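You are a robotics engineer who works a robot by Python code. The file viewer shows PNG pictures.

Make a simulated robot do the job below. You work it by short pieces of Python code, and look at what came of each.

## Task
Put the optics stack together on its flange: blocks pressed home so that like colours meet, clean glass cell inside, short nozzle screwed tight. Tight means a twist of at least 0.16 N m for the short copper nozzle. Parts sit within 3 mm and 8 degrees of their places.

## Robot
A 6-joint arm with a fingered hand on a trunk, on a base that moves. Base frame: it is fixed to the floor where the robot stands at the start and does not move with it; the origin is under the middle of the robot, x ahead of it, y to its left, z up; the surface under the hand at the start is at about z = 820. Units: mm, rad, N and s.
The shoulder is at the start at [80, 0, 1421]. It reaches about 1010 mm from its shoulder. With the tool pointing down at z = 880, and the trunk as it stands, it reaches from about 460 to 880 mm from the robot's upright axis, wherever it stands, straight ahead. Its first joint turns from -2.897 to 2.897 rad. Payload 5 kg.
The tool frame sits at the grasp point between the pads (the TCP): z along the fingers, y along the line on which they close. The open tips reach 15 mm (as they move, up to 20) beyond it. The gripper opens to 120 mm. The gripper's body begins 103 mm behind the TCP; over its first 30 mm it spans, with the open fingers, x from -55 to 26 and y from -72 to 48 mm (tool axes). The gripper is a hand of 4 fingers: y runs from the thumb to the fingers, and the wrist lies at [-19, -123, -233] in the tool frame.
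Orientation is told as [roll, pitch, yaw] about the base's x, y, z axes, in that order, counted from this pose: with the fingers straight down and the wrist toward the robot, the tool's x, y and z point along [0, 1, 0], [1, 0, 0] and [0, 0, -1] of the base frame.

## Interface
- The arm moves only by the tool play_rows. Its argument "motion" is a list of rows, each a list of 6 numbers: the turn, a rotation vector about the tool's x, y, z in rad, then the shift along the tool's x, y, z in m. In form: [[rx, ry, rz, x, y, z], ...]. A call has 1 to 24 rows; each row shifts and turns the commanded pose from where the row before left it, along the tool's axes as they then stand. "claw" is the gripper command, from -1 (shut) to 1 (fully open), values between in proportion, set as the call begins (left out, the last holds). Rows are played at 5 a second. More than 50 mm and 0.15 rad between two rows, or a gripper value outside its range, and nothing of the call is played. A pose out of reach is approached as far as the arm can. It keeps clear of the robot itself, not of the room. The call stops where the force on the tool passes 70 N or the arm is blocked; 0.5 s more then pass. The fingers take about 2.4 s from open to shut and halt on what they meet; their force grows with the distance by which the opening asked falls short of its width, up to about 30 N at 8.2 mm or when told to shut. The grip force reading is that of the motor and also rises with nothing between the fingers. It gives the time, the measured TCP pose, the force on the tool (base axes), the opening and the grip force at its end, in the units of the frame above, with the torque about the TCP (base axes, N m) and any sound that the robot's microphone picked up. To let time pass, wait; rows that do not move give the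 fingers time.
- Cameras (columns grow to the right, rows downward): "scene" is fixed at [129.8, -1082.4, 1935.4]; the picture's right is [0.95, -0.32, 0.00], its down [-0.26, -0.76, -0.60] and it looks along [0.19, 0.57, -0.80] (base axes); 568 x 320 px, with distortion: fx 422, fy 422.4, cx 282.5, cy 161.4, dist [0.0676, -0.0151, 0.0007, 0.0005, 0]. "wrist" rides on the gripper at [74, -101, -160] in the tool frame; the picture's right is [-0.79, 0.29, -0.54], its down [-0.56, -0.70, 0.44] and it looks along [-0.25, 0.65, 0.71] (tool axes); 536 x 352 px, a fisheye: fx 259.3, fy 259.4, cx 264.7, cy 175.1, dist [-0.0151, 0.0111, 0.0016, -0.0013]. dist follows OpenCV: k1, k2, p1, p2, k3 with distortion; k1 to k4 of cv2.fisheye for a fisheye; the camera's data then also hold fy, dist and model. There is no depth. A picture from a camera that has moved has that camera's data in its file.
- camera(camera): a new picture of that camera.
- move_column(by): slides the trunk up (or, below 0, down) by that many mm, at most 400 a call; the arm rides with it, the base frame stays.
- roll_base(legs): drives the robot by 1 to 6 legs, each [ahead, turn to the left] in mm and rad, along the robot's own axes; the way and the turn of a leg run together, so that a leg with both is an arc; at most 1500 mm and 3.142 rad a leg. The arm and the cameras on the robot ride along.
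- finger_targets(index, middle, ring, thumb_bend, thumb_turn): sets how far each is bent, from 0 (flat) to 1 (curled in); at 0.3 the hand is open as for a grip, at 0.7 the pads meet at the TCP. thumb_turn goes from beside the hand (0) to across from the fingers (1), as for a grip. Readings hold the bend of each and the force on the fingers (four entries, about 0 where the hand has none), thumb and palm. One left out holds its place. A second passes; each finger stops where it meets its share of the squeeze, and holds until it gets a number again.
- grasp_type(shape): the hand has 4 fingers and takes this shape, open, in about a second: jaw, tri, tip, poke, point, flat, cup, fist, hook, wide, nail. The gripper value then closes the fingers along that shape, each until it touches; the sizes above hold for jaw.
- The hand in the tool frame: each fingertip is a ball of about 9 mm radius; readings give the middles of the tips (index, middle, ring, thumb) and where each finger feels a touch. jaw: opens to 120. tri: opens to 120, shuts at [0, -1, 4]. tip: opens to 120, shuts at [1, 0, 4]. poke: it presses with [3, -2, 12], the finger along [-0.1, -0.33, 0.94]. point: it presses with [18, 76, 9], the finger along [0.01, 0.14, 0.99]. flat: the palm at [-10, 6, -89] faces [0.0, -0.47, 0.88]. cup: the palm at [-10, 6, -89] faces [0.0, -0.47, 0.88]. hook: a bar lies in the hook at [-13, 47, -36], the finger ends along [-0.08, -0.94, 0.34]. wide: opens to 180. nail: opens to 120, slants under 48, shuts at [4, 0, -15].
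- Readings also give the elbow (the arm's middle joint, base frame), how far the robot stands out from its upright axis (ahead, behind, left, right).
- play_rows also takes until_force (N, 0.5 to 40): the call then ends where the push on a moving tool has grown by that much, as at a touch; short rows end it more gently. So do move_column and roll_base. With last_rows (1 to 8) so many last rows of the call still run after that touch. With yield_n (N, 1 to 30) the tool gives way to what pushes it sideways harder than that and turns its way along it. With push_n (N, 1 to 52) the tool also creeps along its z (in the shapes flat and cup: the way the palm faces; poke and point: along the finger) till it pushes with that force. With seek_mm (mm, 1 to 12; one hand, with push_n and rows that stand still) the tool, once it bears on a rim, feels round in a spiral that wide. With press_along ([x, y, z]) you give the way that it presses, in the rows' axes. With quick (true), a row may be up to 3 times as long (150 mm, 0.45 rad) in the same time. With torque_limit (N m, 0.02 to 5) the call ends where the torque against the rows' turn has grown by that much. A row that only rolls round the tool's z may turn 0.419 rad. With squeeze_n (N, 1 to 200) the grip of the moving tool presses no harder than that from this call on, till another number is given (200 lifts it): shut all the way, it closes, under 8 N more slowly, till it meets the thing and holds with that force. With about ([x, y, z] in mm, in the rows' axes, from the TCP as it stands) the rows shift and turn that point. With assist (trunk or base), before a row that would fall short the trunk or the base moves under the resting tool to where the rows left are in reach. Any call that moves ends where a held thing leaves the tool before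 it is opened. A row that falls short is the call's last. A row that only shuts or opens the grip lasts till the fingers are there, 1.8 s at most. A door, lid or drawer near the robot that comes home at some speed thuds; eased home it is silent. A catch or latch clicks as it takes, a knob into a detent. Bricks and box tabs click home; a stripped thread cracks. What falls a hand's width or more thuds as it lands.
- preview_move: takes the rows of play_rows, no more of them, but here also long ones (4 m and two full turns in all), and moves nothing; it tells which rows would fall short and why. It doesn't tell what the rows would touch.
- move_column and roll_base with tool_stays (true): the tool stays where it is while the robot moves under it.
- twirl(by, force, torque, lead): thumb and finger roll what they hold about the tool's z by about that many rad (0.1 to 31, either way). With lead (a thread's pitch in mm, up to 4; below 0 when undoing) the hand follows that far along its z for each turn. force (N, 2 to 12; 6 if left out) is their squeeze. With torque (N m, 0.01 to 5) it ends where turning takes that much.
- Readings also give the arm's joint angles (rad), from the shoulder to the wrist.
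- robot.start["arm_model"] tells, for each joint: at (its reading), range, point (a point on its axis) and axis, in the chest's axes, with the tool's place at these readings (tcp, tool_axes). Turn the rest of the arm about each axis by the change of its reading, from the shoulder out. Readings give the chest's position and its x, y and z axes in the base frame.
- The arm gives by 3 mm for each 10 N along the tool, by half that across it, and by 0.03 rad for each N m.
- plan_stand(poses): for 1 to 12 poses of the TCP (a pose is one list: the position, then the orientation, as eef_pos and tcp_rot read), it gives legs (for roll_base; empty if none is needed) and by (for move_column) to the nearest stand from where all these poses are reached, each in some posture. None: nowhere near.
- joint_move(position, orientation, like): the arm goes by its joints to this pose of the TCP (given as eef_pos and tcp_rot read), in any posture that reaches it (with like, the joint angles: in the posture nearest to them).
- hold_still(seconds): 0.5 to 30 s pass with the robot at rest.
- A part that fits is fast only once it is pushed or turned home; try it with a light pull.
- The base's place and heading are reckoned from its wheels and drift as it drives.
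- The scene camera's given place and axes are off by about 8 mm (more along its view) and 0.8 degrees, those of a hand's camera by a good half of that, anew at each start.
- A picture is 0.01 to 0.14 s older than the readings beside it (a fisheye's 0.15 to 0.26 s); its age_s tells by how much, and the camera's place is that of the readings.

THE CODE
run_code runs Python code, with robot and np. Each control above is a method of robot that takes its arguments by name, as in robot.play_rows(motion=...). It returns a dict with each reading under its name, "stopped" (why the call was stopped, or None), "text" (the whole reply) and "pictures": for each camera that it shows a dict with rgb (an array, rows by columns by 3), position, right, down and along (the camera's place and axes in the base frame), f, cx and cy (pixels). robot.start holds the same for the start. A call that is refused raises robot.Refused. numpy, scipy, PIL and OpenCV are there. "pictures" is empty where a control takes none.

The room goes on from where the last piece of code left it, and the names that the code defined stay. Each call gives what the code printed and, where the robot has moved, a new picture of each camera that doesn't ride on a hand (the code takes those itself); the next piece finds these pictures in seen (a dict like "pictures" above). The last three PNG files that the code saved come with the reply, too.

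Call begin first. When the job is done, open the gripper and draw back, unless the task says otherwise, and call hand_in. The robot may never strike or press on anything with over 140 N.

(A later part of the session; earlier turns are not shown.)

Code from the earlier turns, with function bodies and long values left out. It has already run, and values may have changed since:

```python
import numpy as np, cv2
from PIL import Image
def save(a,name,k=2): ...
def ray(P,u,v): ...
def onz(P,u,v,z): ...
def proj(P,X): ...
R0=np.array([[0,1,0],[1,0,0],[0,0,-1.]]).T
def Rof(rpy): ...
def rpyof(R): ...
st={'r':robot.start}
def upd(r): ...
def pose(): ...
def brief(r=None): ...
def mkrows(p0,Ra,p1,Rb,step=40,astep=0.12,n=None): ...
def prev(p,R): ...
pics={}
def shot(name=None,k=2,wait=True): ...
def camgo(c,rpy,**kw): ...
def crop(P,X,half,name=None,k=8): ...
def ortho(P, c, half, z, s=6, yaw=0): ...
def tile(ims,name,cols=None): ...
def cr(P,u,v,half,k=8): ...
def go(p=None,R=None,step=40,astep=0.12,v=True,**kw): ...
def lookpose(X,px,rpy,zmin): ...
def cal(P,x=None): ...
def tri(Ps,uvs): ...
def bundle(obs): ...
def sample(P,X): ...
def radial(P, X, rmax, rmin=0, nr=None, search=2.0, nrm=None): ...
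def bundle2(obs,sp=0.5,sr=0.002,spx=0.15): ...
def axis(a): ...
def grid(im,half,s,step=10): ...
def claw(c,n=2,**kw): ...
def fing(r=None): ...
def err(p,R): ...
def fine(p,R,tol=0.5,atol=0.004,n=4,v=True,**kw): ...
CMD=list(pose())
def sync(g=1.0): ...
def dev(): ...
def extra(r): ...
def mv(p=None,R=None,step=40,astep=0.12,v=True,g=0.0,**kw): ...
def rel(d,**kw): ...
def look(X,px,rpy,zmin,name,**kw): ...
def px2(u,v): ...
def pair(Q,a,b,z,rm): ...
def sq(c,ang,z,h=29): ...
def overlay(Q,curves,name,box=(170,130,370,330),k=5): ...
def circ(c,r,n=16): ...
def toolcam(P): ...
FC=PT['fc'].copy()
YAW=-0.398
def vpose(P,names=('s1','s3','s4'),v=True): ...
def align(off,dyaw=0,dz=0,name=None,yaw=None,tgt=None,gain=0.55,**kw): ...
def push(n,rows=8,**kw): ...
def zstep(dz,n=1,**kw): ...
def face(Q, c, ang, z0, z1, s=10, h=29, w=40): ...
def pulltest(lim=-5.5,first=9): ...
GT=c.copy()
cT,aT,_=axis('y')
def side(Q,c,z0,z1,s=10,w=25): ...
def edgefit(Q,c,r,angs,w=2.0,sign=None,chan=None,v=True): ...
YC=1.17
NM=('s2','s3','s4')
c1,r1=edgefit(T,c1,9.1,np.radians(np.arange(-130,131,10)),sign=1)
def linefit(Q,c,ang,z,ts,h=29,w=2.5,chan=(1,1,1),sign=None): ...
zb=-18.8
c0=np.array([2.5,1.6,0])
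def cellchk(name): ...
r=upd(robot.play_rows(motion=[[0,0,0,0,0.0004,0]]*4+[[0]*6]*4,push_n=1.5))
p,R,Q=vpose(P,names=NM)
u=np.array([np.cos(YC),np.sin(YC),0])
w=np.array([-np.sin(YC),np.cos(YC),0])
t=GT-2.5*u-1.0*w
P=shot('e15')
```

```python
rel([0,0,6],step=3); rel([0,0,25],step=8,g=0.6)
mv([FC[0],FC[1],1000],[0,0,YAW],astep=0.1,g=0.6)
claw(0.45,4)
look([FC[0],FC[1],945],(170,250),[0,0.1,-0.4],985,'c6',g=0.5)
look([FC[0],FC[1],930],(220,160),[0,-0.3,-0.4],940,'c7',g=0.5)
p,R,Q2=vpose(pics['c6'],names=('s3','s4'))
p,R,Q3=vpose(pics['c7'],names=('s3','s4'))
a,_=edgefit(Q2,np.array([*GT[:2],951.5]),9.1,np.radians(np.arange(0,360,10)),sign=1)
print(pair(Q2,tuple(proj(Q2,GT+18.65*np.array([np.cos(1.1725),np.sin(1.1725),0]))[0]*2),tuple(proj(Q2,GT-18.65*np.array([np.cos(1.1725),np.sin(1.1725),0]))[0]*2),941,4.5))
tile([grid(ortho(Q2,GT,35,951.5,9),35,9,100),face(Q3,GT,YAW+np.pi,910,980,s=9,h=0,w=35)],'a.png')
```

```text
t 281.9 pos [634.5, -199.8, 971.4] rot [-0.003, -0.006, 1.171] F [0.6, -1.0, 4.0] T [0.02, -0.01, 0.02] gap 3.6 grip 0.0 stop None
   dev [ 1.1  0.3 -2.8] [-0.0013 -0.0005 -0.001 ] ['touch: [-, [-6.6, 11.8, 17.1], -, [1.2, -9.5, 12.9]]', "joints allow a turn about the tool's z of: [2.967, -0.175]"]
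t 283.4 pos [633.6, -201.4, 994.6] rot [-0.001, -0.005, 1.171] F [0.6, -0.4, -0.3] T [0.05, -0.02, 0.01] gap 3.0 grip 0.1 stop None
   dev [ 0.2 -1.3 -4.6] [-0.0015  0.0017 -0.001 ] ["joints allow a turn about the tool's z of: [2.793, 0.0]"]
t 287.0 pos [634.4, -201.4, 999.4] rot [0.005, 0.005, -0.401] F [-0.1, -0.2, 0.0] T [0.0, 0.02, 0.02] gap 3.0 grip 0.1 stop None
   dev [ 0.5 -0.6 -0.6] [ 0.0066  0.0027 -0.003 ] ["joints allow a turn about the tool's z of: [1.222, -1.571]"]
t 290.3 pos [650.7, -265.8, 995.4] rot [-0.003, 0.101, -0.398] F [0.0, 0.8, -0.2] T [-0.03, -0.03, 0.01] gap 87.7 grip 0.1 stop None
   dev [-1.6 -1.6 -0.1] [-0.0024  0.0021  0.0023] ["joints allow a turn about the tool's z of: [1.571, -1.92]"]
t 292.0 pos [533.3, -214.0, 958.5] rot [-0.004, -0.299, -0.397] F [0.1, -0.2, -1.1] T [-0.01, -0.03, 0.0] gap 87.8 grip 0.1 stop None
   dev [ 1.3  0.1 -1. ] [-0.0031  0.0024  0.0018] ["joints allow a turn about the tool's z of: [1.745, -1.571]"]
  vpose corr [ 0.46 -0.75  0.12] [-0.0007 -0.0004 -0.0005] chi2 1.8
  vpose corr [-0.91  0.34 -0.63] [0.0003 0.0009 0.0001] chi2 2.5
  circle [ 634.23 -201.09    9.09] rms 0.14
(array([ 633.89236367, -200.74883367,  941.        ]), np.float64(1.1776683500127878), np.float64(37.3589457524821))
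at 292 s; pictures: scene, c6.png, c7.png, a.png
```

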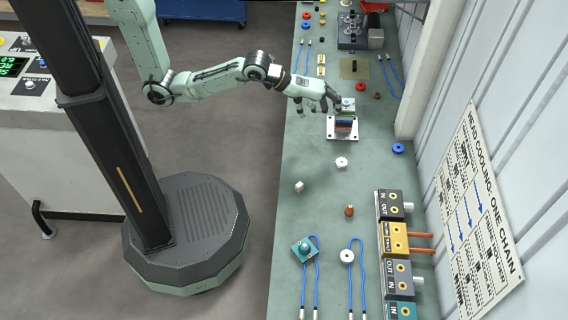

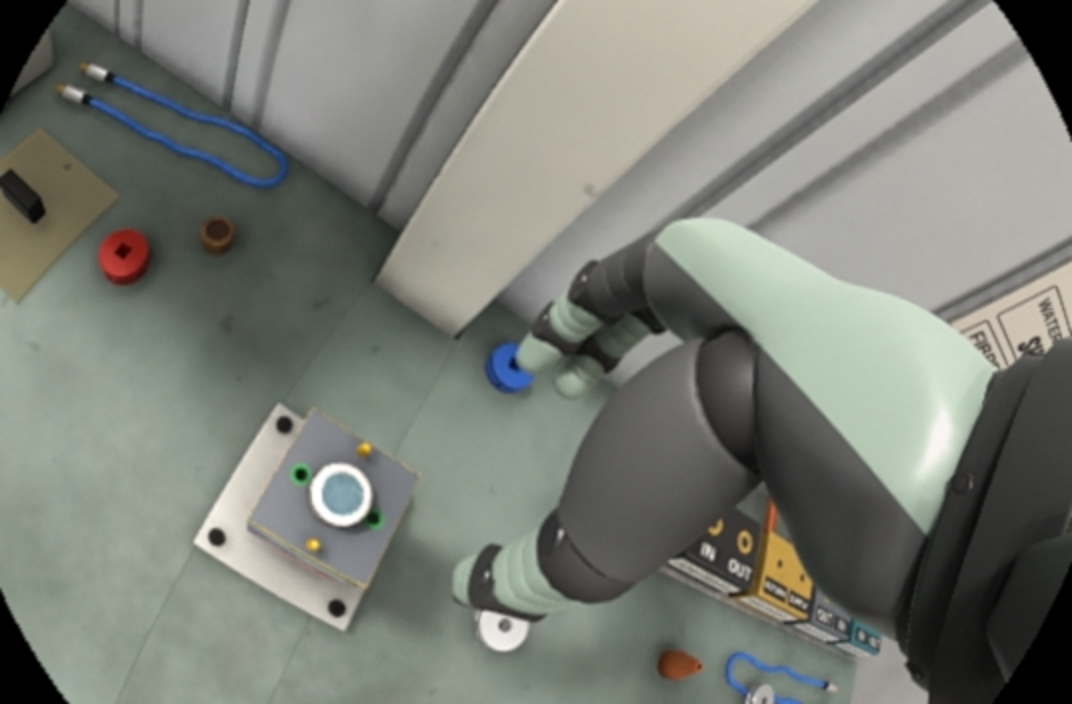

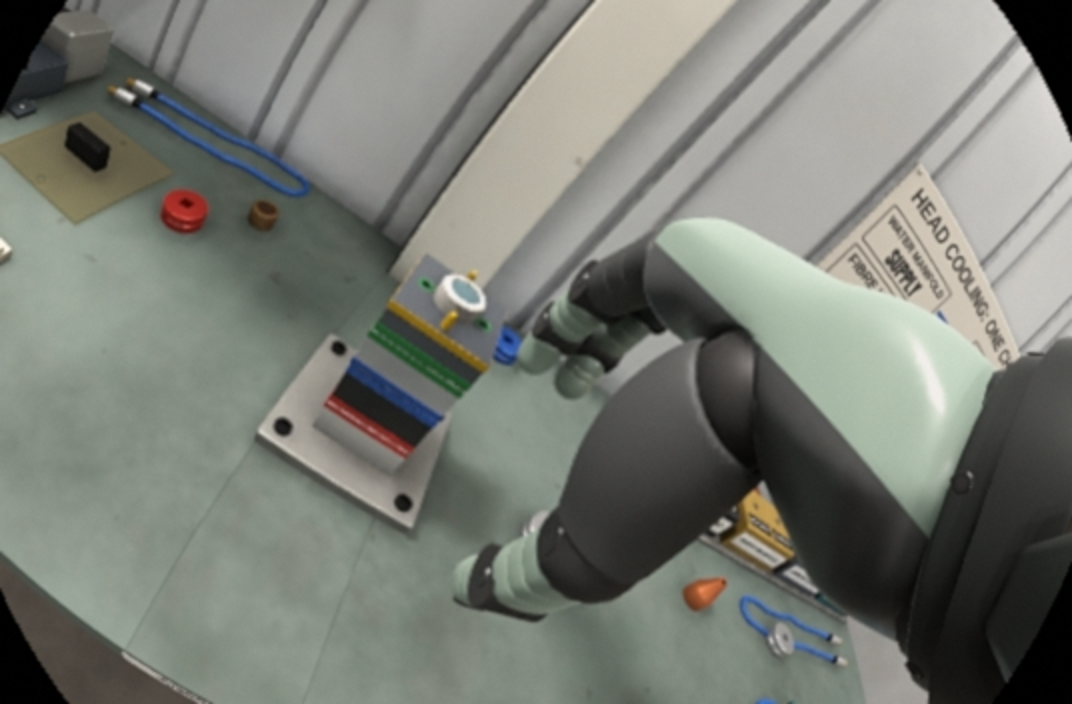

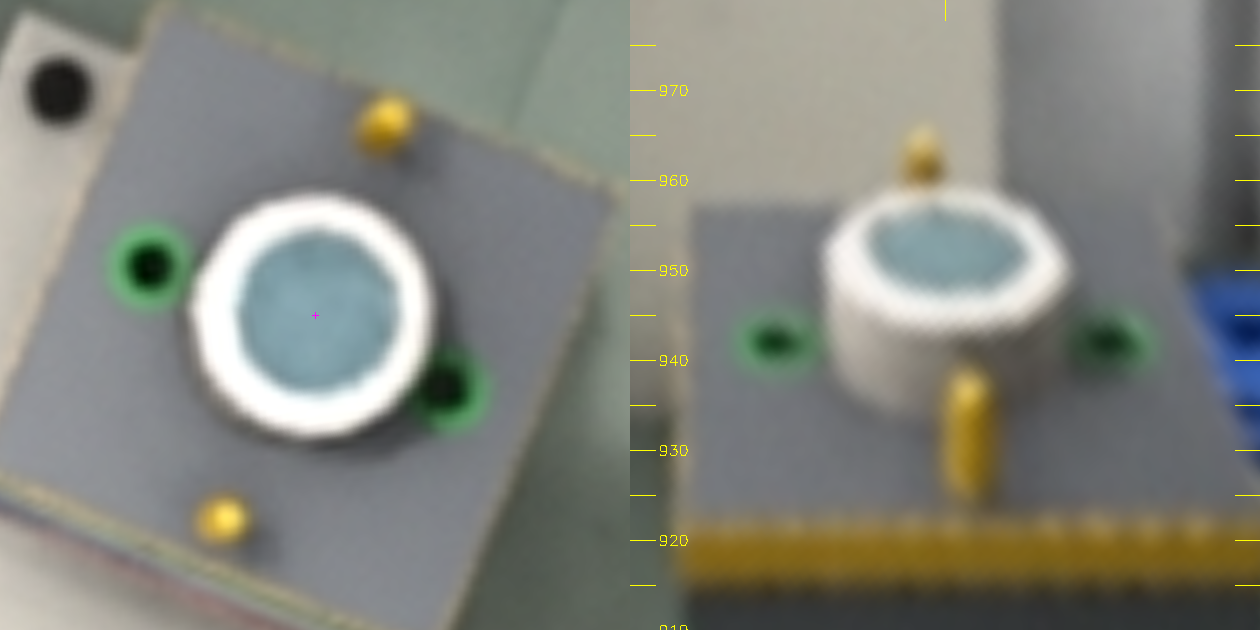

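```python
yawT=aT-np.pi; cT=np.array([347.7,-592.3,831.5])
mv([500,-330,960],[0,0,-0.6],g=0.5)
mv([400,-520,940],[0,0,-1.0],g=0.5)
mv([cT[0],cT[1],900],[0,0,yawT],step=25,g=0.5)
mv([cT[0],cT[1],872],step=10,g=0.5)
Q=cal(shot('k1')); print(dev(),st['r']['joint angles'])
overlay(Q,[sq(cT,aT,831.5),sq(cT,aT,819)],'a.png',box=(150,150,350,350))
```

```text
t 294.5 pos [499.0, -330.6, 958.5] rot [0.001, 0.003, -0.599] F [0.6, -0.4, -0.1] T [-0.01, 0.0, -0.01] gap 87.8 grip 0.1 stop None
   dev [-1.  -0.6 -1.5] [0.0025 0.0019 0.001 ] ["joints allow a turn about the tool's z of: [1.396, -1.396]"]
t 296.2 pos [397.3, -518.0, 940.6] rot [0.006, 0.0, -1.002] F [-0.1, 0.1, -0.8] T [-0.03, 0.02, 0.01] gap 87.8 grip 0.1 stop None
   dev [-2.7  2.   0.6] [ 0.0032 -0.0051 -0.002 ] ["joints allow a turn about the tool's z of: [1.745, -2.269]"]
t 298.0 pos [347.8, -590.7, 898.7] rot [-0.001, -0.002, -1.285] F [0.3, -0.3, 0.4] T [0.01, -0.01, 0.0] gap 87.8 grip 0.1 stop None
   dev [ 0.1  1.6 -1.3] [-0.0022  0.0004  0.0019] ["joints allow a turn about the tool's z of: [1.745, -1.745]"]
t 299.1 pos [349.5, -592.3, 871.8] rot [-0.001, -0.002, -1.285] F [0.7, 0.0, 0.1] T [-0.01, -0.01, 0.0] gap 87.8 grip 0.0 stop None
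   dev [ 1.8  0.  -0.2] [-0.0011  0.0002  0.0009] ["joints allow a turn about the tool's z of: [1.745, -1.571]"]
(array([ 1. , -0.1,  0.1]), array([-0.0006,  0.0001,  0.0005])) [1.148, 0.38, 0.0, 1.447, -0.091, -1.187, 0.143]
at 300 s; pictures: scene, k1.png, a.png
```

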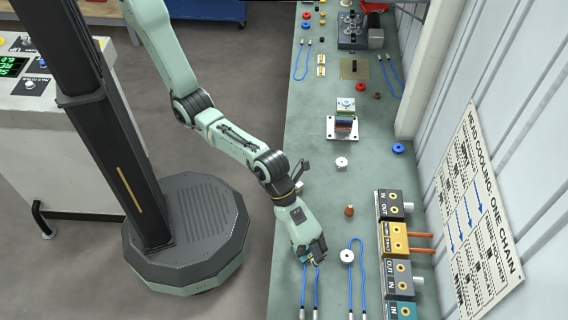

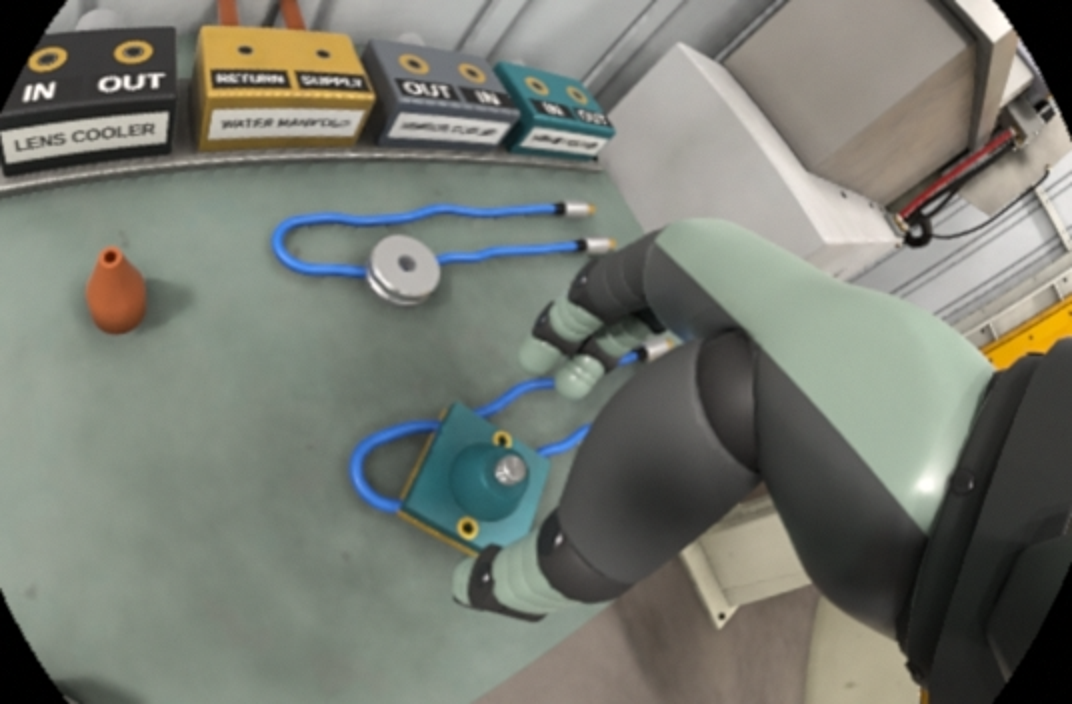

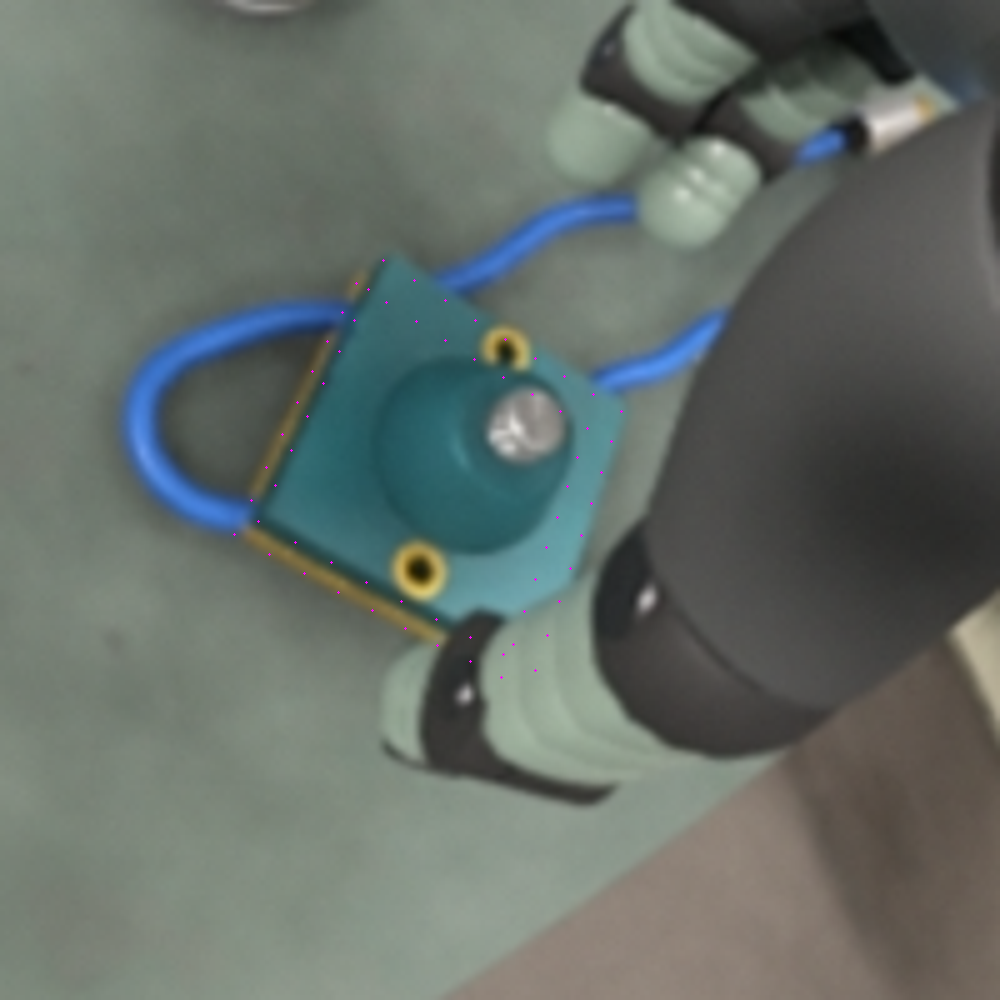

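```python
claw(0.25,3)
mv([cT[0],cT[1]-0.3,843],step=8)
rel([0,0,-12],step=1.5,until_force=2.5); fing()
rel([0,0,1.2]); upd(robot.hold_still(seconds=0.5)); brief(); fing()
claw(-1,9,squeeze_n=28); brief(); fing()
P=shot('k2'); T=toolcam(P); ztt=833-pose()[0][2]; print(ztt,radial(T,[-24,0,ztt],5))
rel([0,0,12],step=4); rel([0,0,30],step=10); fing()
P=shot('k3'); T=toolcam(P); A=radial(T,[-24,0,ztt],5); print(A)
cc=A+np.array([24.1,0,0])
tile([overlay(toolcam(pics[k]),[sq(cc,0,ztt),sq(cc,0,ztt-14.5)],None,box=(195,160,315,290),k=6) for k in('k2','k3')],'a.png')
```

```text
t 302.1 pos [347.4, -593.3, 843.2] rot [-0.001, -0.002, -1.285] F [0.0, -1.0, 1.0] T [0.0, -0.03, 0.0] gap 75.5 grip 0.1 stop None
   dev [-0.3 -0.7  0.2] [-0.0006  0.0001  0.0005] ["joints allow a turn about the tool's z of: [1.571, -1.571]"]
t 304.3 pos [349.1, -593.0, 835.5] rot [-0.001, -0.004, -1.285] F [-0.5, 0.0, 1.0] T [-0.08, -0.01, 0.01] gap 75.2 grip 0.1 stop stopped in row 8: the force on the tool changed by as much as was asked; the commanded pose now lies on the row's line, as far along as the tool got
   dev [ 1.4 -0.4  4.5] [-0.0025 -0.0005  0.0005] ['touch: [-, [-16.5, 45.4, 15.1], -, -]', "joints allow a turn about the tool's z of: [1.571, -1.571]", "stopped in row 8: the force on the tool changed by as much as was asked; the commanded pose now lies on the row's line, as far along as the tool got"]
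gap 75.2 grip 0.1 bend [0.45, 0.45, 0.95, 0.45, 0.99] ff [0.1, 0.6, 0.0, 0.0, 0.2, 0.1] tips [[11.6, 46.0, 5.5], [-10.9, 45.5, 4.4], [-33.0, -7.6, -66.1], [0.1, -47.8, 3.3]] [('touch', [None, [-16.5, 45.4, 15.1], None, None])]
t 304.7 pos [349.3, -593.1, 834.4] rot [-0.001, -0.002, -1.285] F [0.3, -0.5, 1.1] T [0.02, -0.03, 0.0] gap 75.3 grip 0.1 stop None
   dev [ 0.2 -0.1 -2.3] [ 0.0019  0.0006 -0.    ] ["joints allow a turn about the tool's z of: [1.571, -1.571]"]
t 305.2 pos [349.4, -593.3, 834.6] rot [-0.001, -0.002, -1.285] F [-0.7, -0.2, 0.0] T [-0.01, -0.02, 0.01] gap 75.3 grip 0.1 stop None
gap 75.3 grip 0.1 bend [0.45, 0.45, 0.95, 0.45, 0.99] ff [0.0, 0.0, 0.0, 0.0, 0.1, 0.1] tips [[11.6, 46.0, 5.5], [-10.9, 45.5, 4.4], [-33.0, -7.6, -66.1], [0.1, -47.8, 3.3]] []
t 308.2 pos [349.5, -593.4, 834.6] rot [0.001, -0.002, -1.285] F [0.9, -0.6, 0.3] T [0.0, -0.04, -0.01] gap 48.1 grip 27.5 stop None
gap 48.1 grip 27.5 bend [0.53, 0.53, 1.0, 0.55, 1.0] ff [14.4, 12.9, 0.0, 0.0, 27.0, 0.0] tips [[10.7, 34.4, 5.5], [-11.5, 34.0, 4.4], [-33.0, -4.9, -78.0], [0.5, -36.4, 3.9]] [('touch', [[11.5, 27.8, 5.0], [-12.1, 27.7, 4.5], None, [0.7, -29.7, 4.0]])]
-1.6000000000000227 [-23.81252136   2.54518661  -1.6       ]
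t 309.8 pos [346.6, -595.1, 848.7] rot [-0.001, -0.002, -1.285] F [0.4, -0.2, -1.4] T [-0.01, 0.0, -0.02] gap 47.9 grip 27.8 stop None
   dev [-2.5 -2.1  0. ] [ 0.0019  0.0006 -0.    ] ['touch: [[10.2, 28.1, 4.8], [-12.2, 27.9, 5.0], -, [0.6, -30.4, 3.8]]', "joints allow a turn about the tool's z of: [1.571, -1.571]"]
t 310.8 pos [348.3, -593.0, 877.4] rot [-0.001, -0.004, -1.285] F [0.4, 0.4, -0.6] T [0.01, 0.02, 0.01] gap 47.9 grip 27.6 stop None
   dev [-0.8  0.  -1.3] [0. 0. 0.] ['touch: [[11.0, 28.1, 5.1], [-12.1, 28.7, 4.8], -, [-0.1, -29.1, 3.5]]', "joints allow a turn about the tool's z of: [1.745, -1.745]"]
gap 47.9 grip 27.6 bend [0.53, 0.53, 1.0, 0.55, 1.0] ff [14.0, 13.0, 0.0, 0.0, 26.9, 0.2] tips [[10.7, 34.4, 5.5], [-11.5, 34.0, 4.4], [-33.0, -4.9, -78.0], [0.5, -36.4, 3.9]] [('touch', [[11.0, 28.1, 5.1], [-12.1, 28.7, 4.8], None, [-0.1, -29.1, 3.5]])]
[-24.83727722  -0.51101685  -1.6       ]
at 311 s; pictures: scene, k2.png, k3.png, a.png
```

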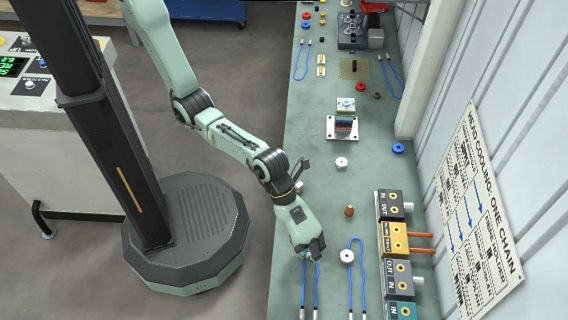

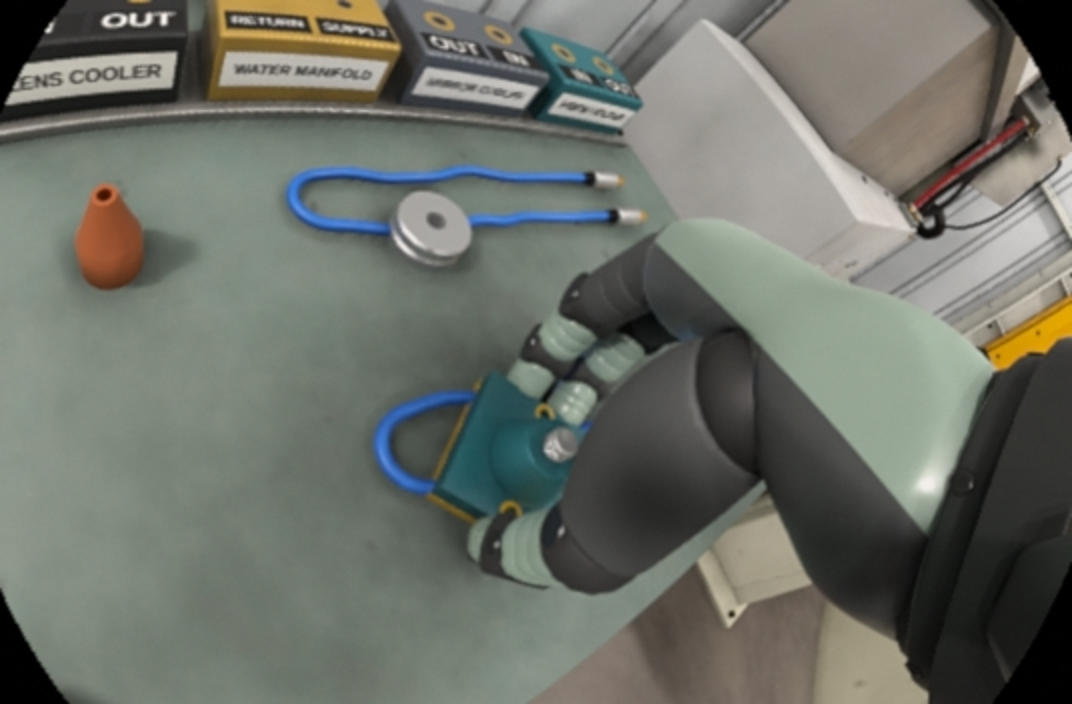

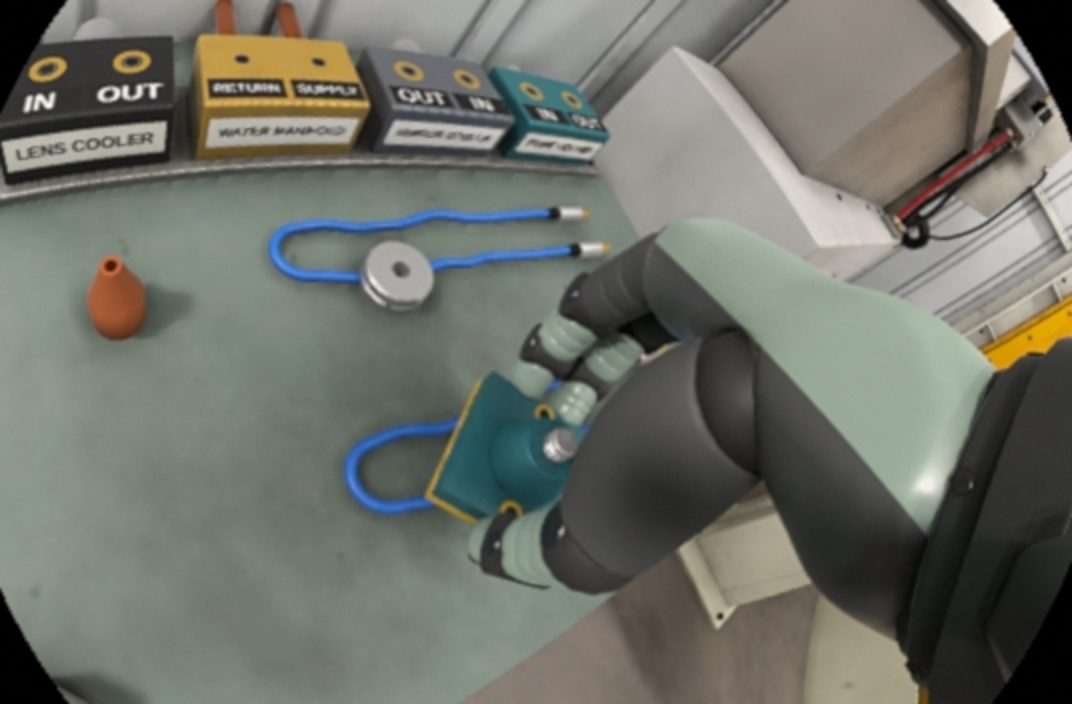

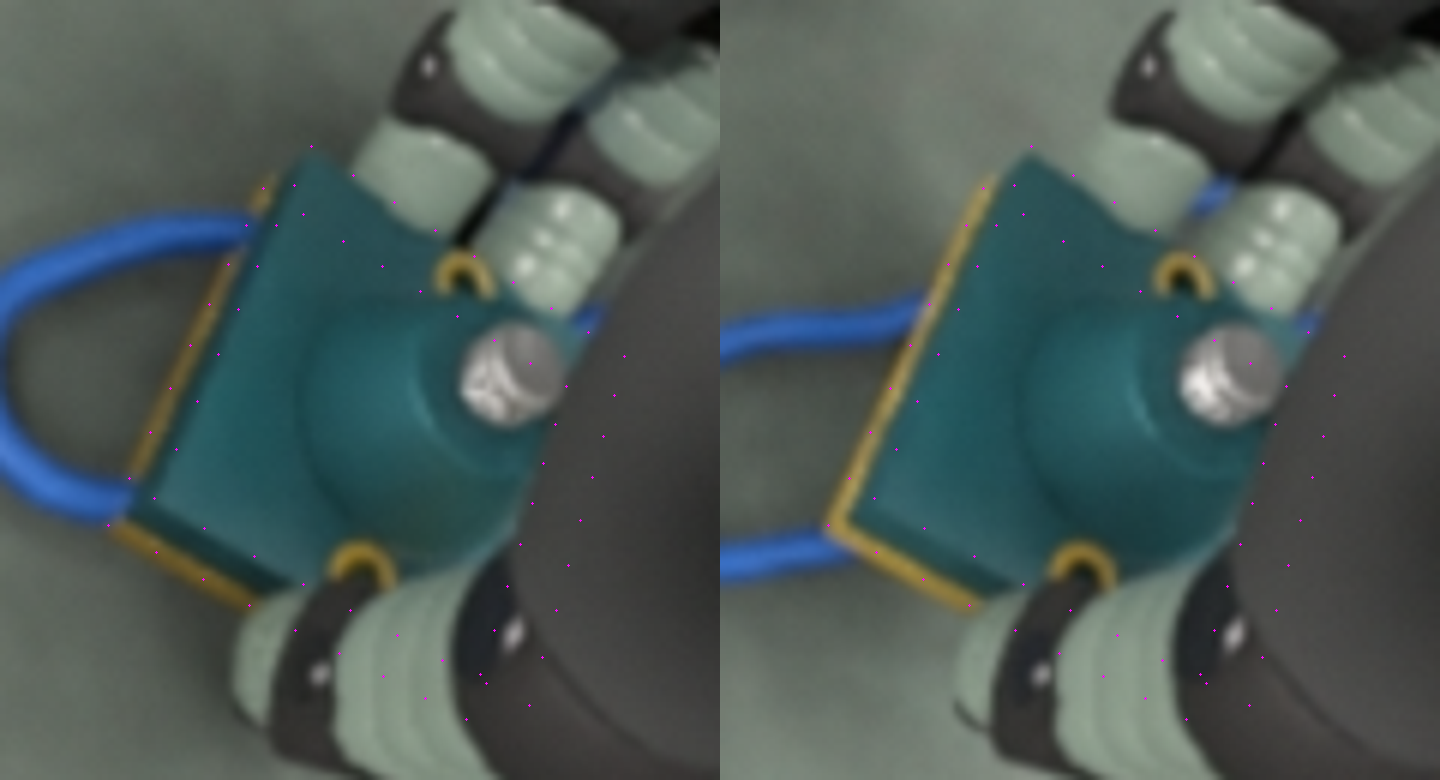

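```python
def tealhand(T,z):
    A,_=edgefit(T,np.array([-25.5,-0.5,z]),5,np.radians(np.arange(-80,81,10)),w=1.6,chan=(1,0,-1),sign=-1)
    B,_=edgefit(T,np.array([22.5,-0.5,z]),5,np.radians(np.arange(-90,61,10)),w=1.6,chan=(1,0,-1),sign=-1)
    print('z',z,'c',((A+B)/2).round(2),'L',np.linalg.norm(A-B).round(2),'ang',np.arctan2(*(B-A)[[1,0]]).round(4)); return (A+B)/2
for z in (-1.6,-2.5): tealhand(T,z)
mv([380,-540,990],[0,0,-1.1],step=25,g=0.5)
mv([FC[0],FC[1],1000],[0,0,YAW],step=25,astep=0.1,g=0.6)
mv([FC[0]+1,FC[1],982],step=8,g=0.5)
P=shot('k4'); T=toolcam(P); cc=tealhand(T,-2.2); fing()
p,R,Q=vpose(P); print(p)
a=overlay(T,[sq(cc,0,-2.2),sq(cc,0,-16.2)],None,box=(185,160,315,300),k=6)
b=overlay(Q,[sq(GT,YAW,941.3)],None,box=(185,160,315,300),k=6)
tile([a,b],'a.png')
```

```text
circle [-25.    -0.76   4.93] rms 0.07
  circle [23.43 -0.7   4.72] rms 0.09
z -1.6 c [-0.78 -0.73 -1.6 ] L 48.43 ang 0.0012
  circle [-24.74  -1.04   4.94] rms 0.05
  circle [23.7  -0.92  4.79] rms 0.1
z -2.5 c [-0.52 -0.98 -2.5 ] L 48.44 ang 0.0025
t 312.9 pos [378.1, -537.5, 991.3] rot [0.002, 0.001, -1.105] F [-0.3, 0.8, -1.3] T [-0.02, 0.0, -0.02] gap 47.9 grip 28.2 stop None
   dev [-1.9  2.5  1.3] [ 0.0018 -0.0013 -0.005 ] ['touch: [[11.0, 27.9, 4.7], [-11.7, 27.8, 4.3], -, [0.3, -29.9, 2.4]]', "joints allow a turn about the tool's z of: [1.396, -1.92]"]
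t 316.7 pos [635.1, -201.5, 998.4] rot [-0.001, 0.002, -0.398] F [0.0, 0.4, -1.6] T [0.0, 0.01, -0.02] gap 47.0 grip 28.2 stop None
   dev [ 1.2 -0.7 -1.6] [-0.0001  0.0022  0.    ] ['touch: [[10.7, 27.6, 5.6], [-10.6, 28.2, 3.8], -, [-0.1, -29.8, 3.4]]', "joints allow a turn about the tool's z of: [1.222, -1.571]"]
t 317.8 pos [634.2, -201.7, 980.0] rot [0.003, 0.002, -0.397] F [0.6, 0.0, -1.7] T [0.01, 0.01, -0.01] gap 46.9 grip 27.8 stop None
   dev [-0.7 -0.9 -2. ] [ 0.0036 -0.0007  0.001 ] ['touch: [[11.1, 28.0, 4.6], [-10.8, 27.6, 4.1], -, [0.0, -30.0, 2.7]]', "joints allow a turn about the tool's z of: [1.396, -1.745]"]
  circle [-24.8   -0.67   5.08] rms 0.06
  circle [23.74 -0.59  4.72] rms 0.19
z -2.2 c [-0.53 -0.63 -2.2 ] L 48.53 ang 0.0016
gap 46.9 grip 27.6 bend [0.53, 0.53, 1.0, 0.55, 1.0] ff [14.5, 13.3, 0.0, 0.0, 27.9, 0.0] tips [[10.7, 34.4, 5.5], [-10.4, 33.6, 5.0], [-33.0, -4.9, -78.0], [-0.4, -37.2, 2.8]] [('touch', [[11.5, 26.8, 4.9], [-11.4, 28.3, 4.7], None, [-0.5, -30.6, 3.8]])]
  vpose corr [ 0.16  0.6  -0.  ] [ 0.0005 -0.      0.    ] chi2 0.8
[ 634.2609377  -201.30273943  980.19934488]
at 318 s; pictures: scene, k4.png, a.png
```

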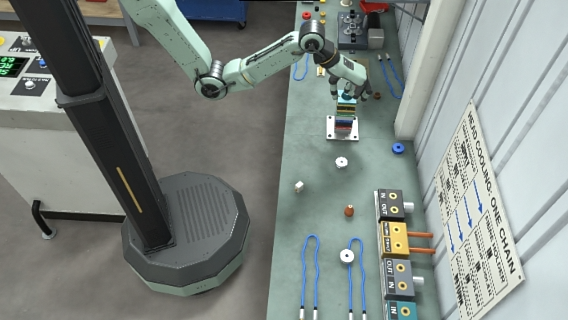

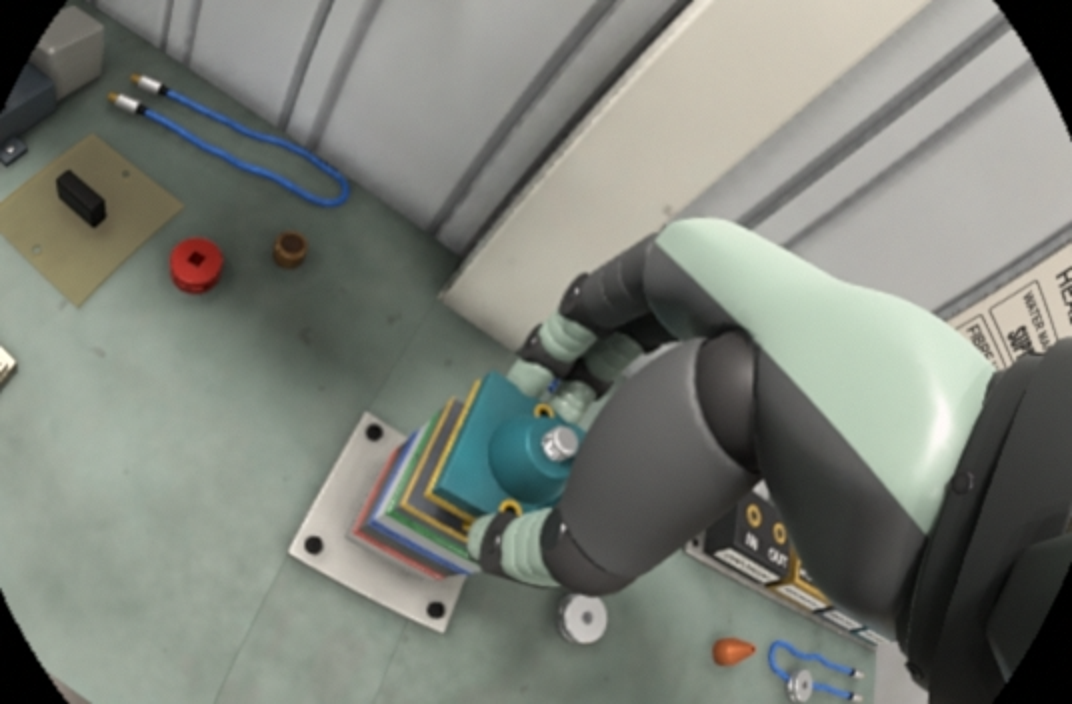

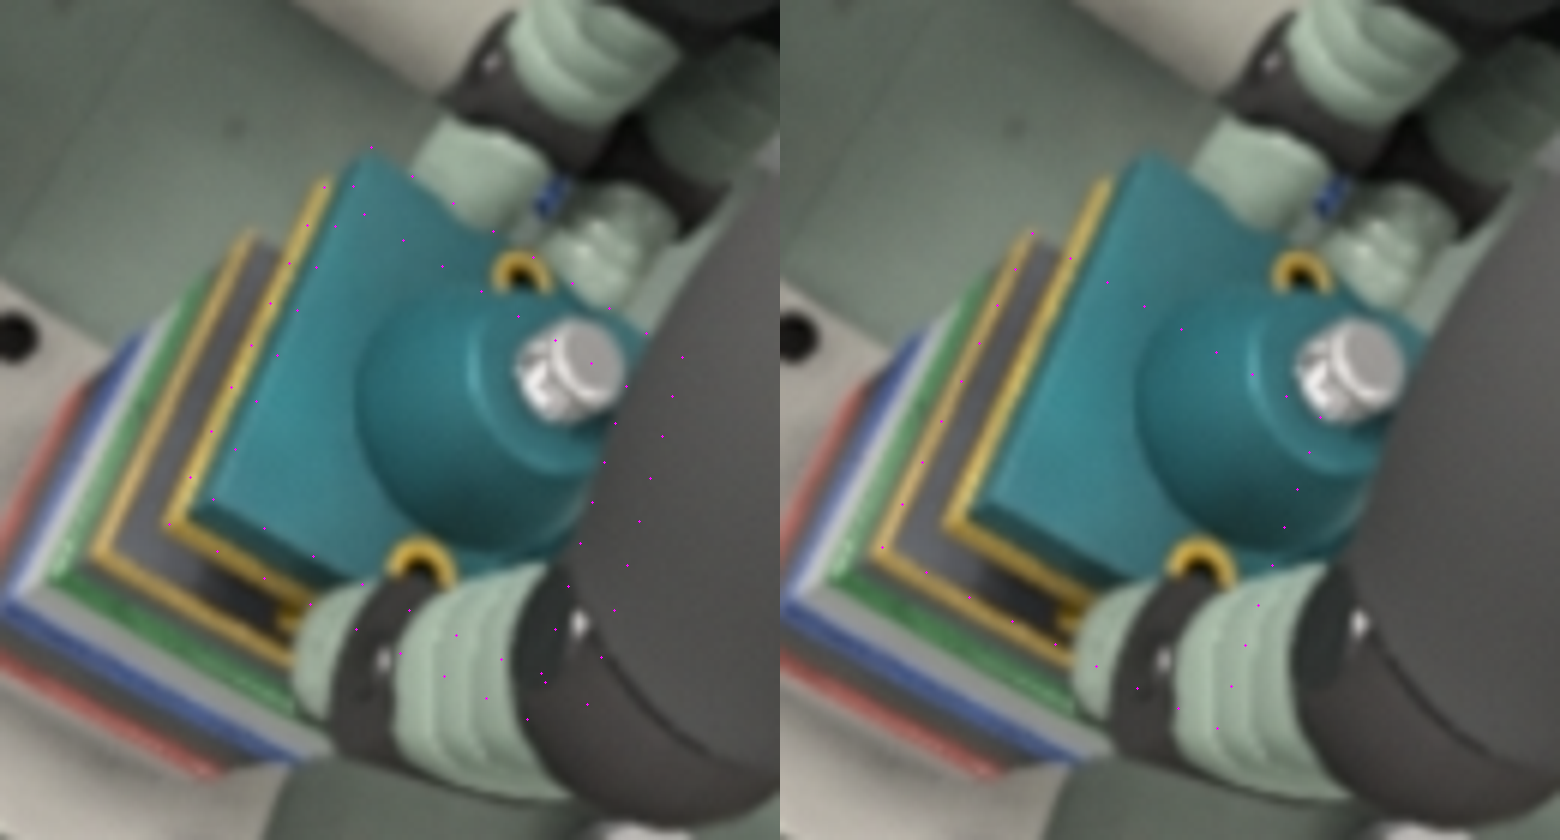

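```python
off=np.array([-0.55,-0.65,-16.2]); TG=GT+np.array([0,0.3,0])
align(off,tgt=TG,gain=0.5,dz=-5); align(off,tgt=TG,gain=0.4,dz=-3.5)
for i in range(4):
    P=shot(); p,R,Q=vpose(P,v=False); b=p+R@R0.T@off
    if np.linalg.norm((TG-b)[:2])<0.9: print('ok',b); CMD[0],CMD[1]=p,R; break
    align(off,tgt=TG,gain=0.4)
rel([0,0,-16],step=1.5,until_force=4)
Q=align(off,tgt=TG,gain=0,name='k5'); tealhand(toolcam(pics['k5']),-2.2)
```

```text
vpose corr [ 0.23  0.58 -0.03] [ 0.0005 -0.      0.0001] chi2 0.9
  part at [ 633.6 -201.6  964.1] err [0.38 1.18] ang [-0.004  -0.0006 -0.0001] F [0.09, 0.31, -1.43]
  vpose corr [-0.43 -0.71  0.56] [-0.0007  0.0006 -0.0002] chi2 2.7
  part at [ 632.7 -202.3  959.8] err [1.25 1.88] ang [-0.0028 -0.0013  0.0002] F [-0.48, -0.23, -1.45]
ok [ 634.42413448 -200.50817891  954.98138822]
t 323.9 pos [634.2, -199.9, 960.2] rot [0.002, -0.003, -0.397] F [-0.1, -0.4, 0.8] T [-0.03, -0.09, 0.0] gap 46.9 grip 28.0 stop stopped in row 11: the force on the tool changed by as much as was asked; the commanded pose now lies on the row's line, as far along as the tool got
   dev [-1.   0.3  5. ] [-0.0022 -0.0052  0.0013] ['touch: [[10.9, 28.1, 4.9], [-11.4, 28.7, 5.2], -, [0.4, -29.9, 3.4]]', "joints allow a turn about the tool's z of: [1.396, -1.745]", "stopped in row 11: the force on the tool changed by as much as was asked; the commanded pose now lies on the row's line, as far along as the tool got"]
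  vpose corr [0.39 0.5  0.15] [ 0.0004 -0.0003 -0.0005] chi2 1.1
  part at [ 633.9 -199.8  944.1] err [ 0.05 -0.69] ang [-0.0011  0.0038 -0.0005] F [-0.01, -0.15, 0.87]
  circle [-24.84  -0.79   5.04] rms 0.07
  circle [23.7  -0.69  4.78] rms 0.14
z -2.2 c [-0.57 -0.74 -2.2 ] L 48.54 ang 0.0021
at 324 s; pictures: scene, k5.png
```

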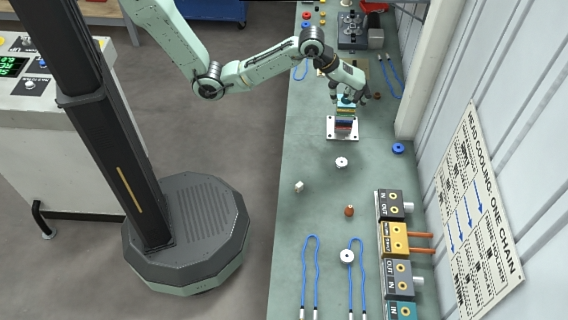

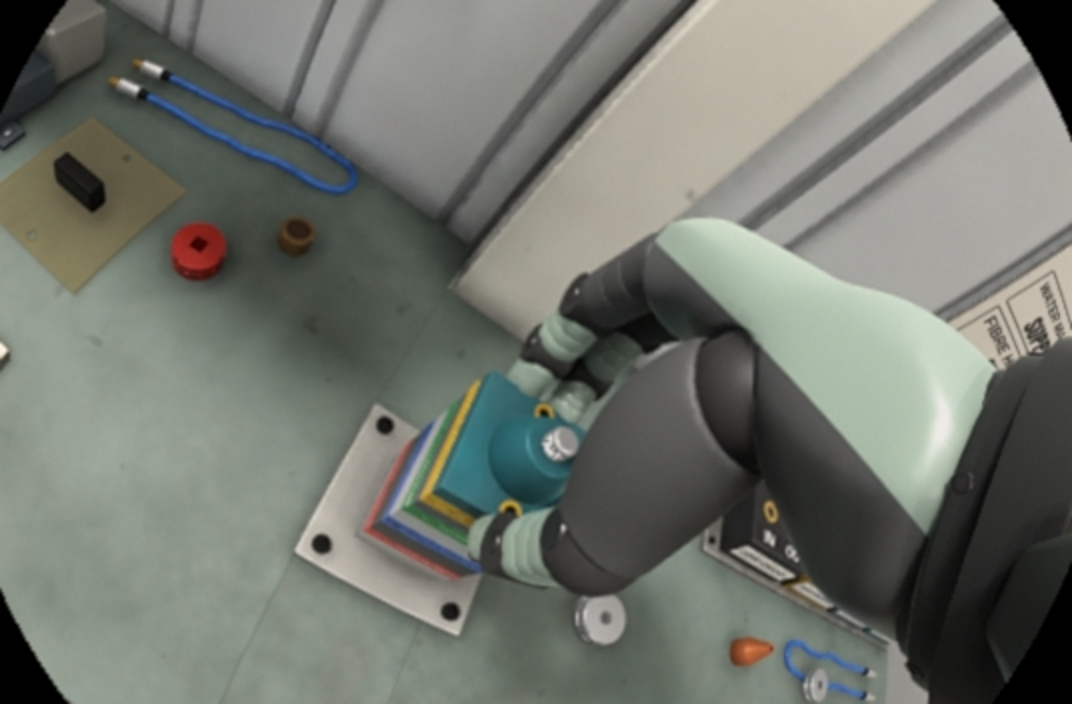

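```python
push(8,6); push(15,6); push(20,5)
Q=align(off,tgt=TG,gain=0,name='k6'); tealhand(toolcam(pics['k6']),-2.2)
```

```text
t 325.8 pos [634.4, -200.3, 959.9] rot [0.001, -0.005, -0.396] F [0.3, -0.2, 7.2] T [-0.05, -0.06, 0.0] gap 46.8 grip 27.9 stop None
   ['mean force: [-0.04, -0.25, 4.88]', 'touch: [[11.1, 28.3, 4.8], [-11.1, 28.3, 5.2], -, [0.1, -29.8, 2.2]]', 'heard: snap']
t 327.1 pos [635.5, -201.3, 959.5] rot [0.005, -0.008, -0.397] F [-0.5, 0.5, 13.2] T [0.02, -0.02, -0.02] gap 47.3 grip 27.3 stop None
   ['mean force: [-0.6, 0.0, 12.06]', 'touch: [[11.2, 27.2, 4.2], [-11.8, 27.5, 3.8], -, [0.0, -31.2, 2.9]]']
t 328.6 pos [635.4, -201.3, 959.0] rot [0.004, -0.011, -0.396] F [0.8, -0.4, 18.7] T [0.07, -0.01, -0.01] gap 47.8 grip 28.0 stop None
   ['mean force: [-1.45, 0.4, 16.77]', 'touch: [[10.9, 27.1, 3.8], [-11.7, 28.1, 4.1], -, [0.1, -31.2, 3.0]]']
  vpose corr [ 0.13 -0.23  0.42] [-0.0003  0.0001 -0.0003] chi2 1.2
  part at [ 634.4 -200.7  943.2] err [-0.42  0.27] ang [ 0.0008  0.0116 -0.0018] F [0.0, -0.01, 18.9]
  circle [-24.63  -1.36   4.97] rms 0.05
  circle [23.97 -1.05  4.69] rms 0.36
z -2.2 c [-0.33 -1.2  -2.2 ] L 48.6 ang 0.0064
at 329 s; pictures: scene, k6.png
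```

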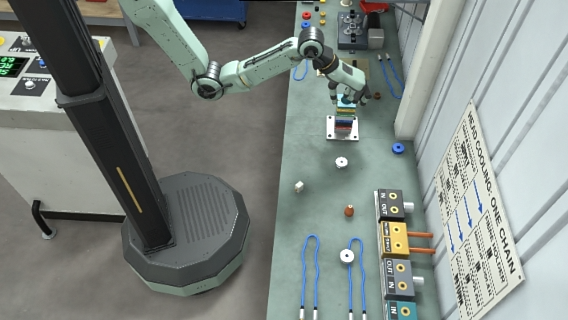

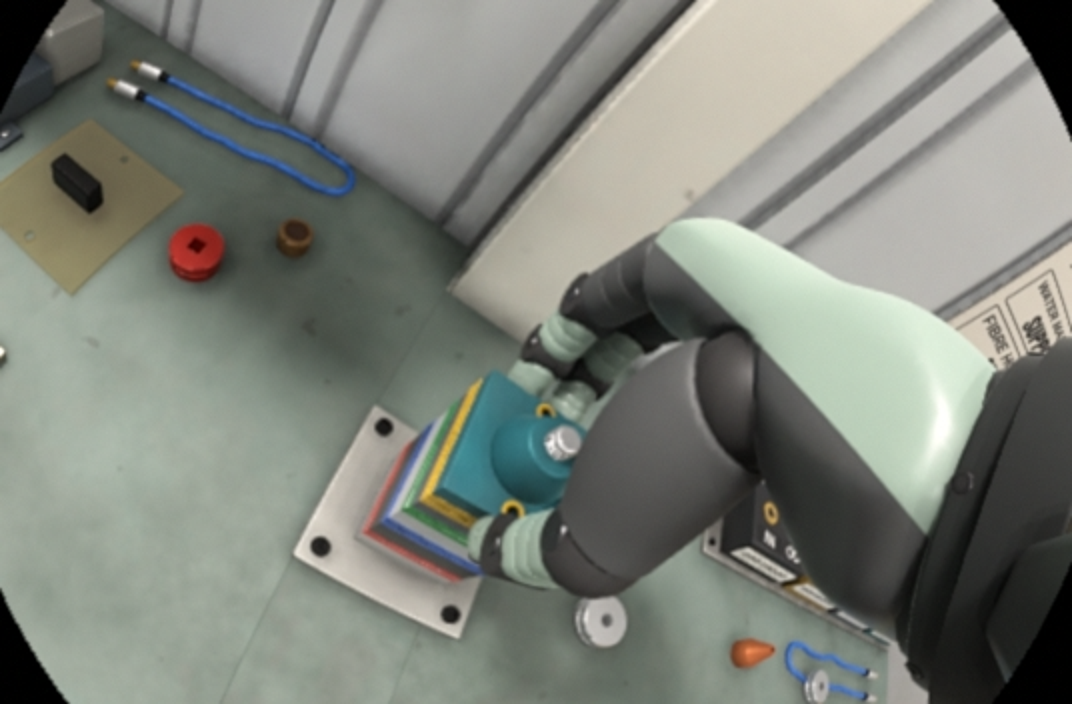

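```python
pulltest(lim=-5,first=7)
claw(0.45,6); sync(); brief()
rel([0,0,55],step=15,g=0.5)
look([FC[0],FC[1],970],(170,250),[0,0.1,-0.4],1005,'c8',g=0.5)
p,R=lookpose([FC[0],FC[1],960],(200,170),[0,-0.5,-0.4],955); print(p)
mv([520,-230,1010],[0,-0.2,-0.4]); prev(p,R)
```

```text
z [634.8, -200.2, 959.5] F [1.71, -0.64, 7.27] None ['heard: pop']
z [635.8, -200.7, 958.8] F [2.34, -0.56, 4.02] None []
z [635.8, -200.6, 958.9] F [2.31, -1.79, 1.68] None []
z [635.6, -200.6, 959.2] F [2.13, -0.76, -0.11] None []
z [635.8, -200.5, 959.7] F [0.87, -0.12, -3.46] None []
z [635.5, -200.4, 959.7] F [0.17, -0.29, -6.67] None []
z [635.2, -200.6, 959.3] F [0.89, -1.46, -1.23] None []
t 337.3 pos [634.7, -198.4, 959.2] rot [0.002, -0.002, -0.397] F [-0.1, -0.6, -0.4] T [-0.01, -0.02, 0.01] gap 85.3 grip 0.1 stop None
t 338.5 pos [634.7, -200.2, 1013.1] rot [0.001, -0.003, -0.396] F [-0.6, -0.7, 0.5] T [0.0, 0.01, 0.04] gap 85.3 grip 0.0 stop None
   dev [ 0.  -1.8 -1.1] [-0.0013 -0.0005  0.001 ] ["joints allow a turn about the tool's z of: [1.222, -1.571]"]
t 339.4 pos [652.1, -263.2, 1013.8] rot [-0.002, 0.103, -0.406] F [0.3, 0.3, 0.4] T [0.03, 0.0, -0.01] gap 85.3 grip 0.0 stop None
   dev [-0.9  1.9 -1.4] [-0.0007  0.0035 -0.0058] ["joints allow a turn about the tool's z of: [1.396, -1.92]"]
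[ 545.20141909 -233.16046802  982.97892353]
t 341.1 pos [521.1, -233.7, 1007.9] rot [-0.006, -0.205, -0.394] F [0.0, -0.5, -0.1] T [0.02, 0.0, 0.0] gap 85.3 grip 0.1 stop None
   dev [ 1.1 -3.7 -2.1] [-0.0074 -0.0023  0.0048] ["joints allow a turn about the tool's z of: [1.396, -1.222]"]
every row is in reach
fingertips at the last pose, as now bent (base frame): [[593.0, -240.0, 1007.0], [586.0, -260.0, 1007.0], [497.0, -246.0, 1040.0], [502.0, -213.0, 958.0]]
at 341 s; pictures: scene, c8.png
```

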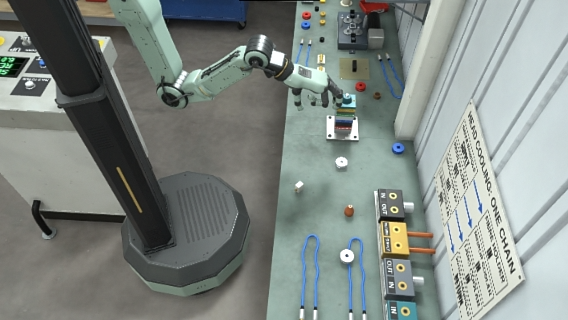

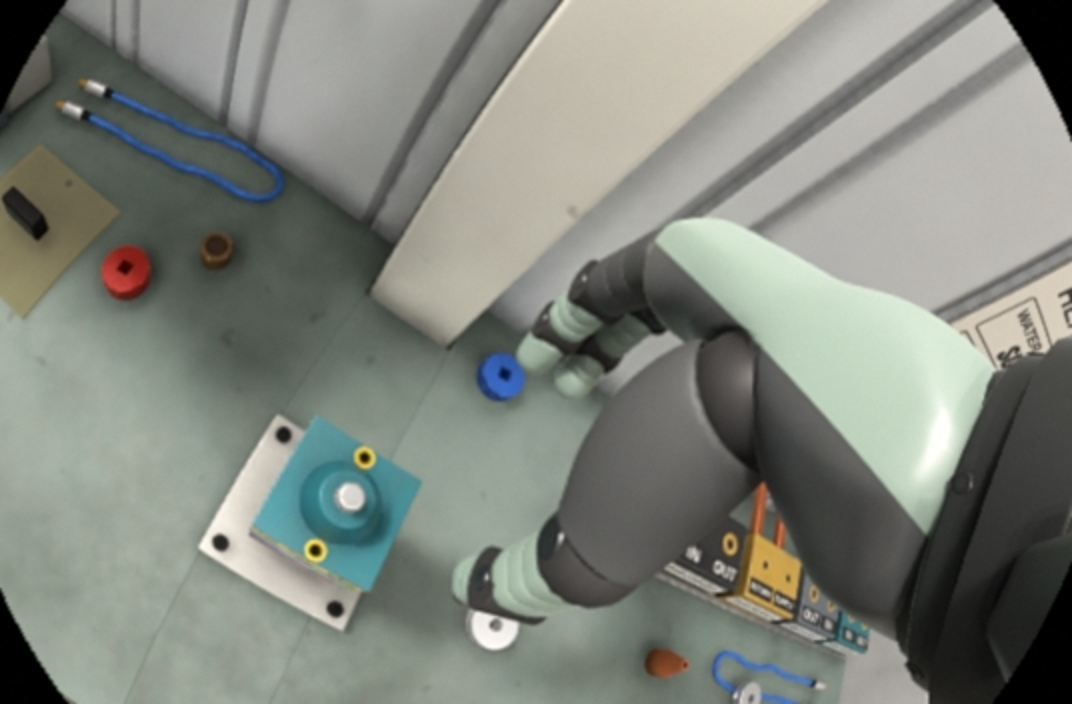

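```python
p,R=lookpose([FC[0],FC[1],930],(215,165),[0,-0.5,-0.4],925); print(p); prev(p,R)
mv(p,R,step=20,g=0.5); P=shot('c9')
p,R,Q3=vpose(P,names=('s3','s4'))
_,_,Qo=vpose(pics['c7'],names=('s3','s4'))
tile([face(Q3,FC,YAW+np.pi,840,970,s=8),face(Qo,FC,YAW+np.pi,840,970,s=8)],'a.png')
```

```text
[ 520.37376681 -209.73802137  952.97892353]
every row is in reach
fingertips at the last pose, as now bent (base frame): [[569.0, -216.0, 977.0], [561.0, -236.0, 977.0], [472.0, -222.0, 1010.0], [478.0, -188.0, 929.0]]
t 342.3 pos [519.6, -211.4, 952.1] rot [-0.005, -0.497, -0.394] F [0.3, -0.1, 0.2] T [-0.02, -0.02, 0.01] gap 85.3 grip 0.0 stop None
   dev [-0.8 -1.7 -0.9] [-0.0029  0.0045  0.0036] ["joints allow a turn about the tool's z of: [1.92, -1.92]"]
  vpose corr [-1.37  0.56 -0.75] [0.0007 0.0012 0.    ] chi2 6.6
  vpose corr [-0.91  0.34 -0.63] [0.0003 0.0009 0.0001] chi2 2.5
at 343 s; pictures: scene, c9.png, a.png
```

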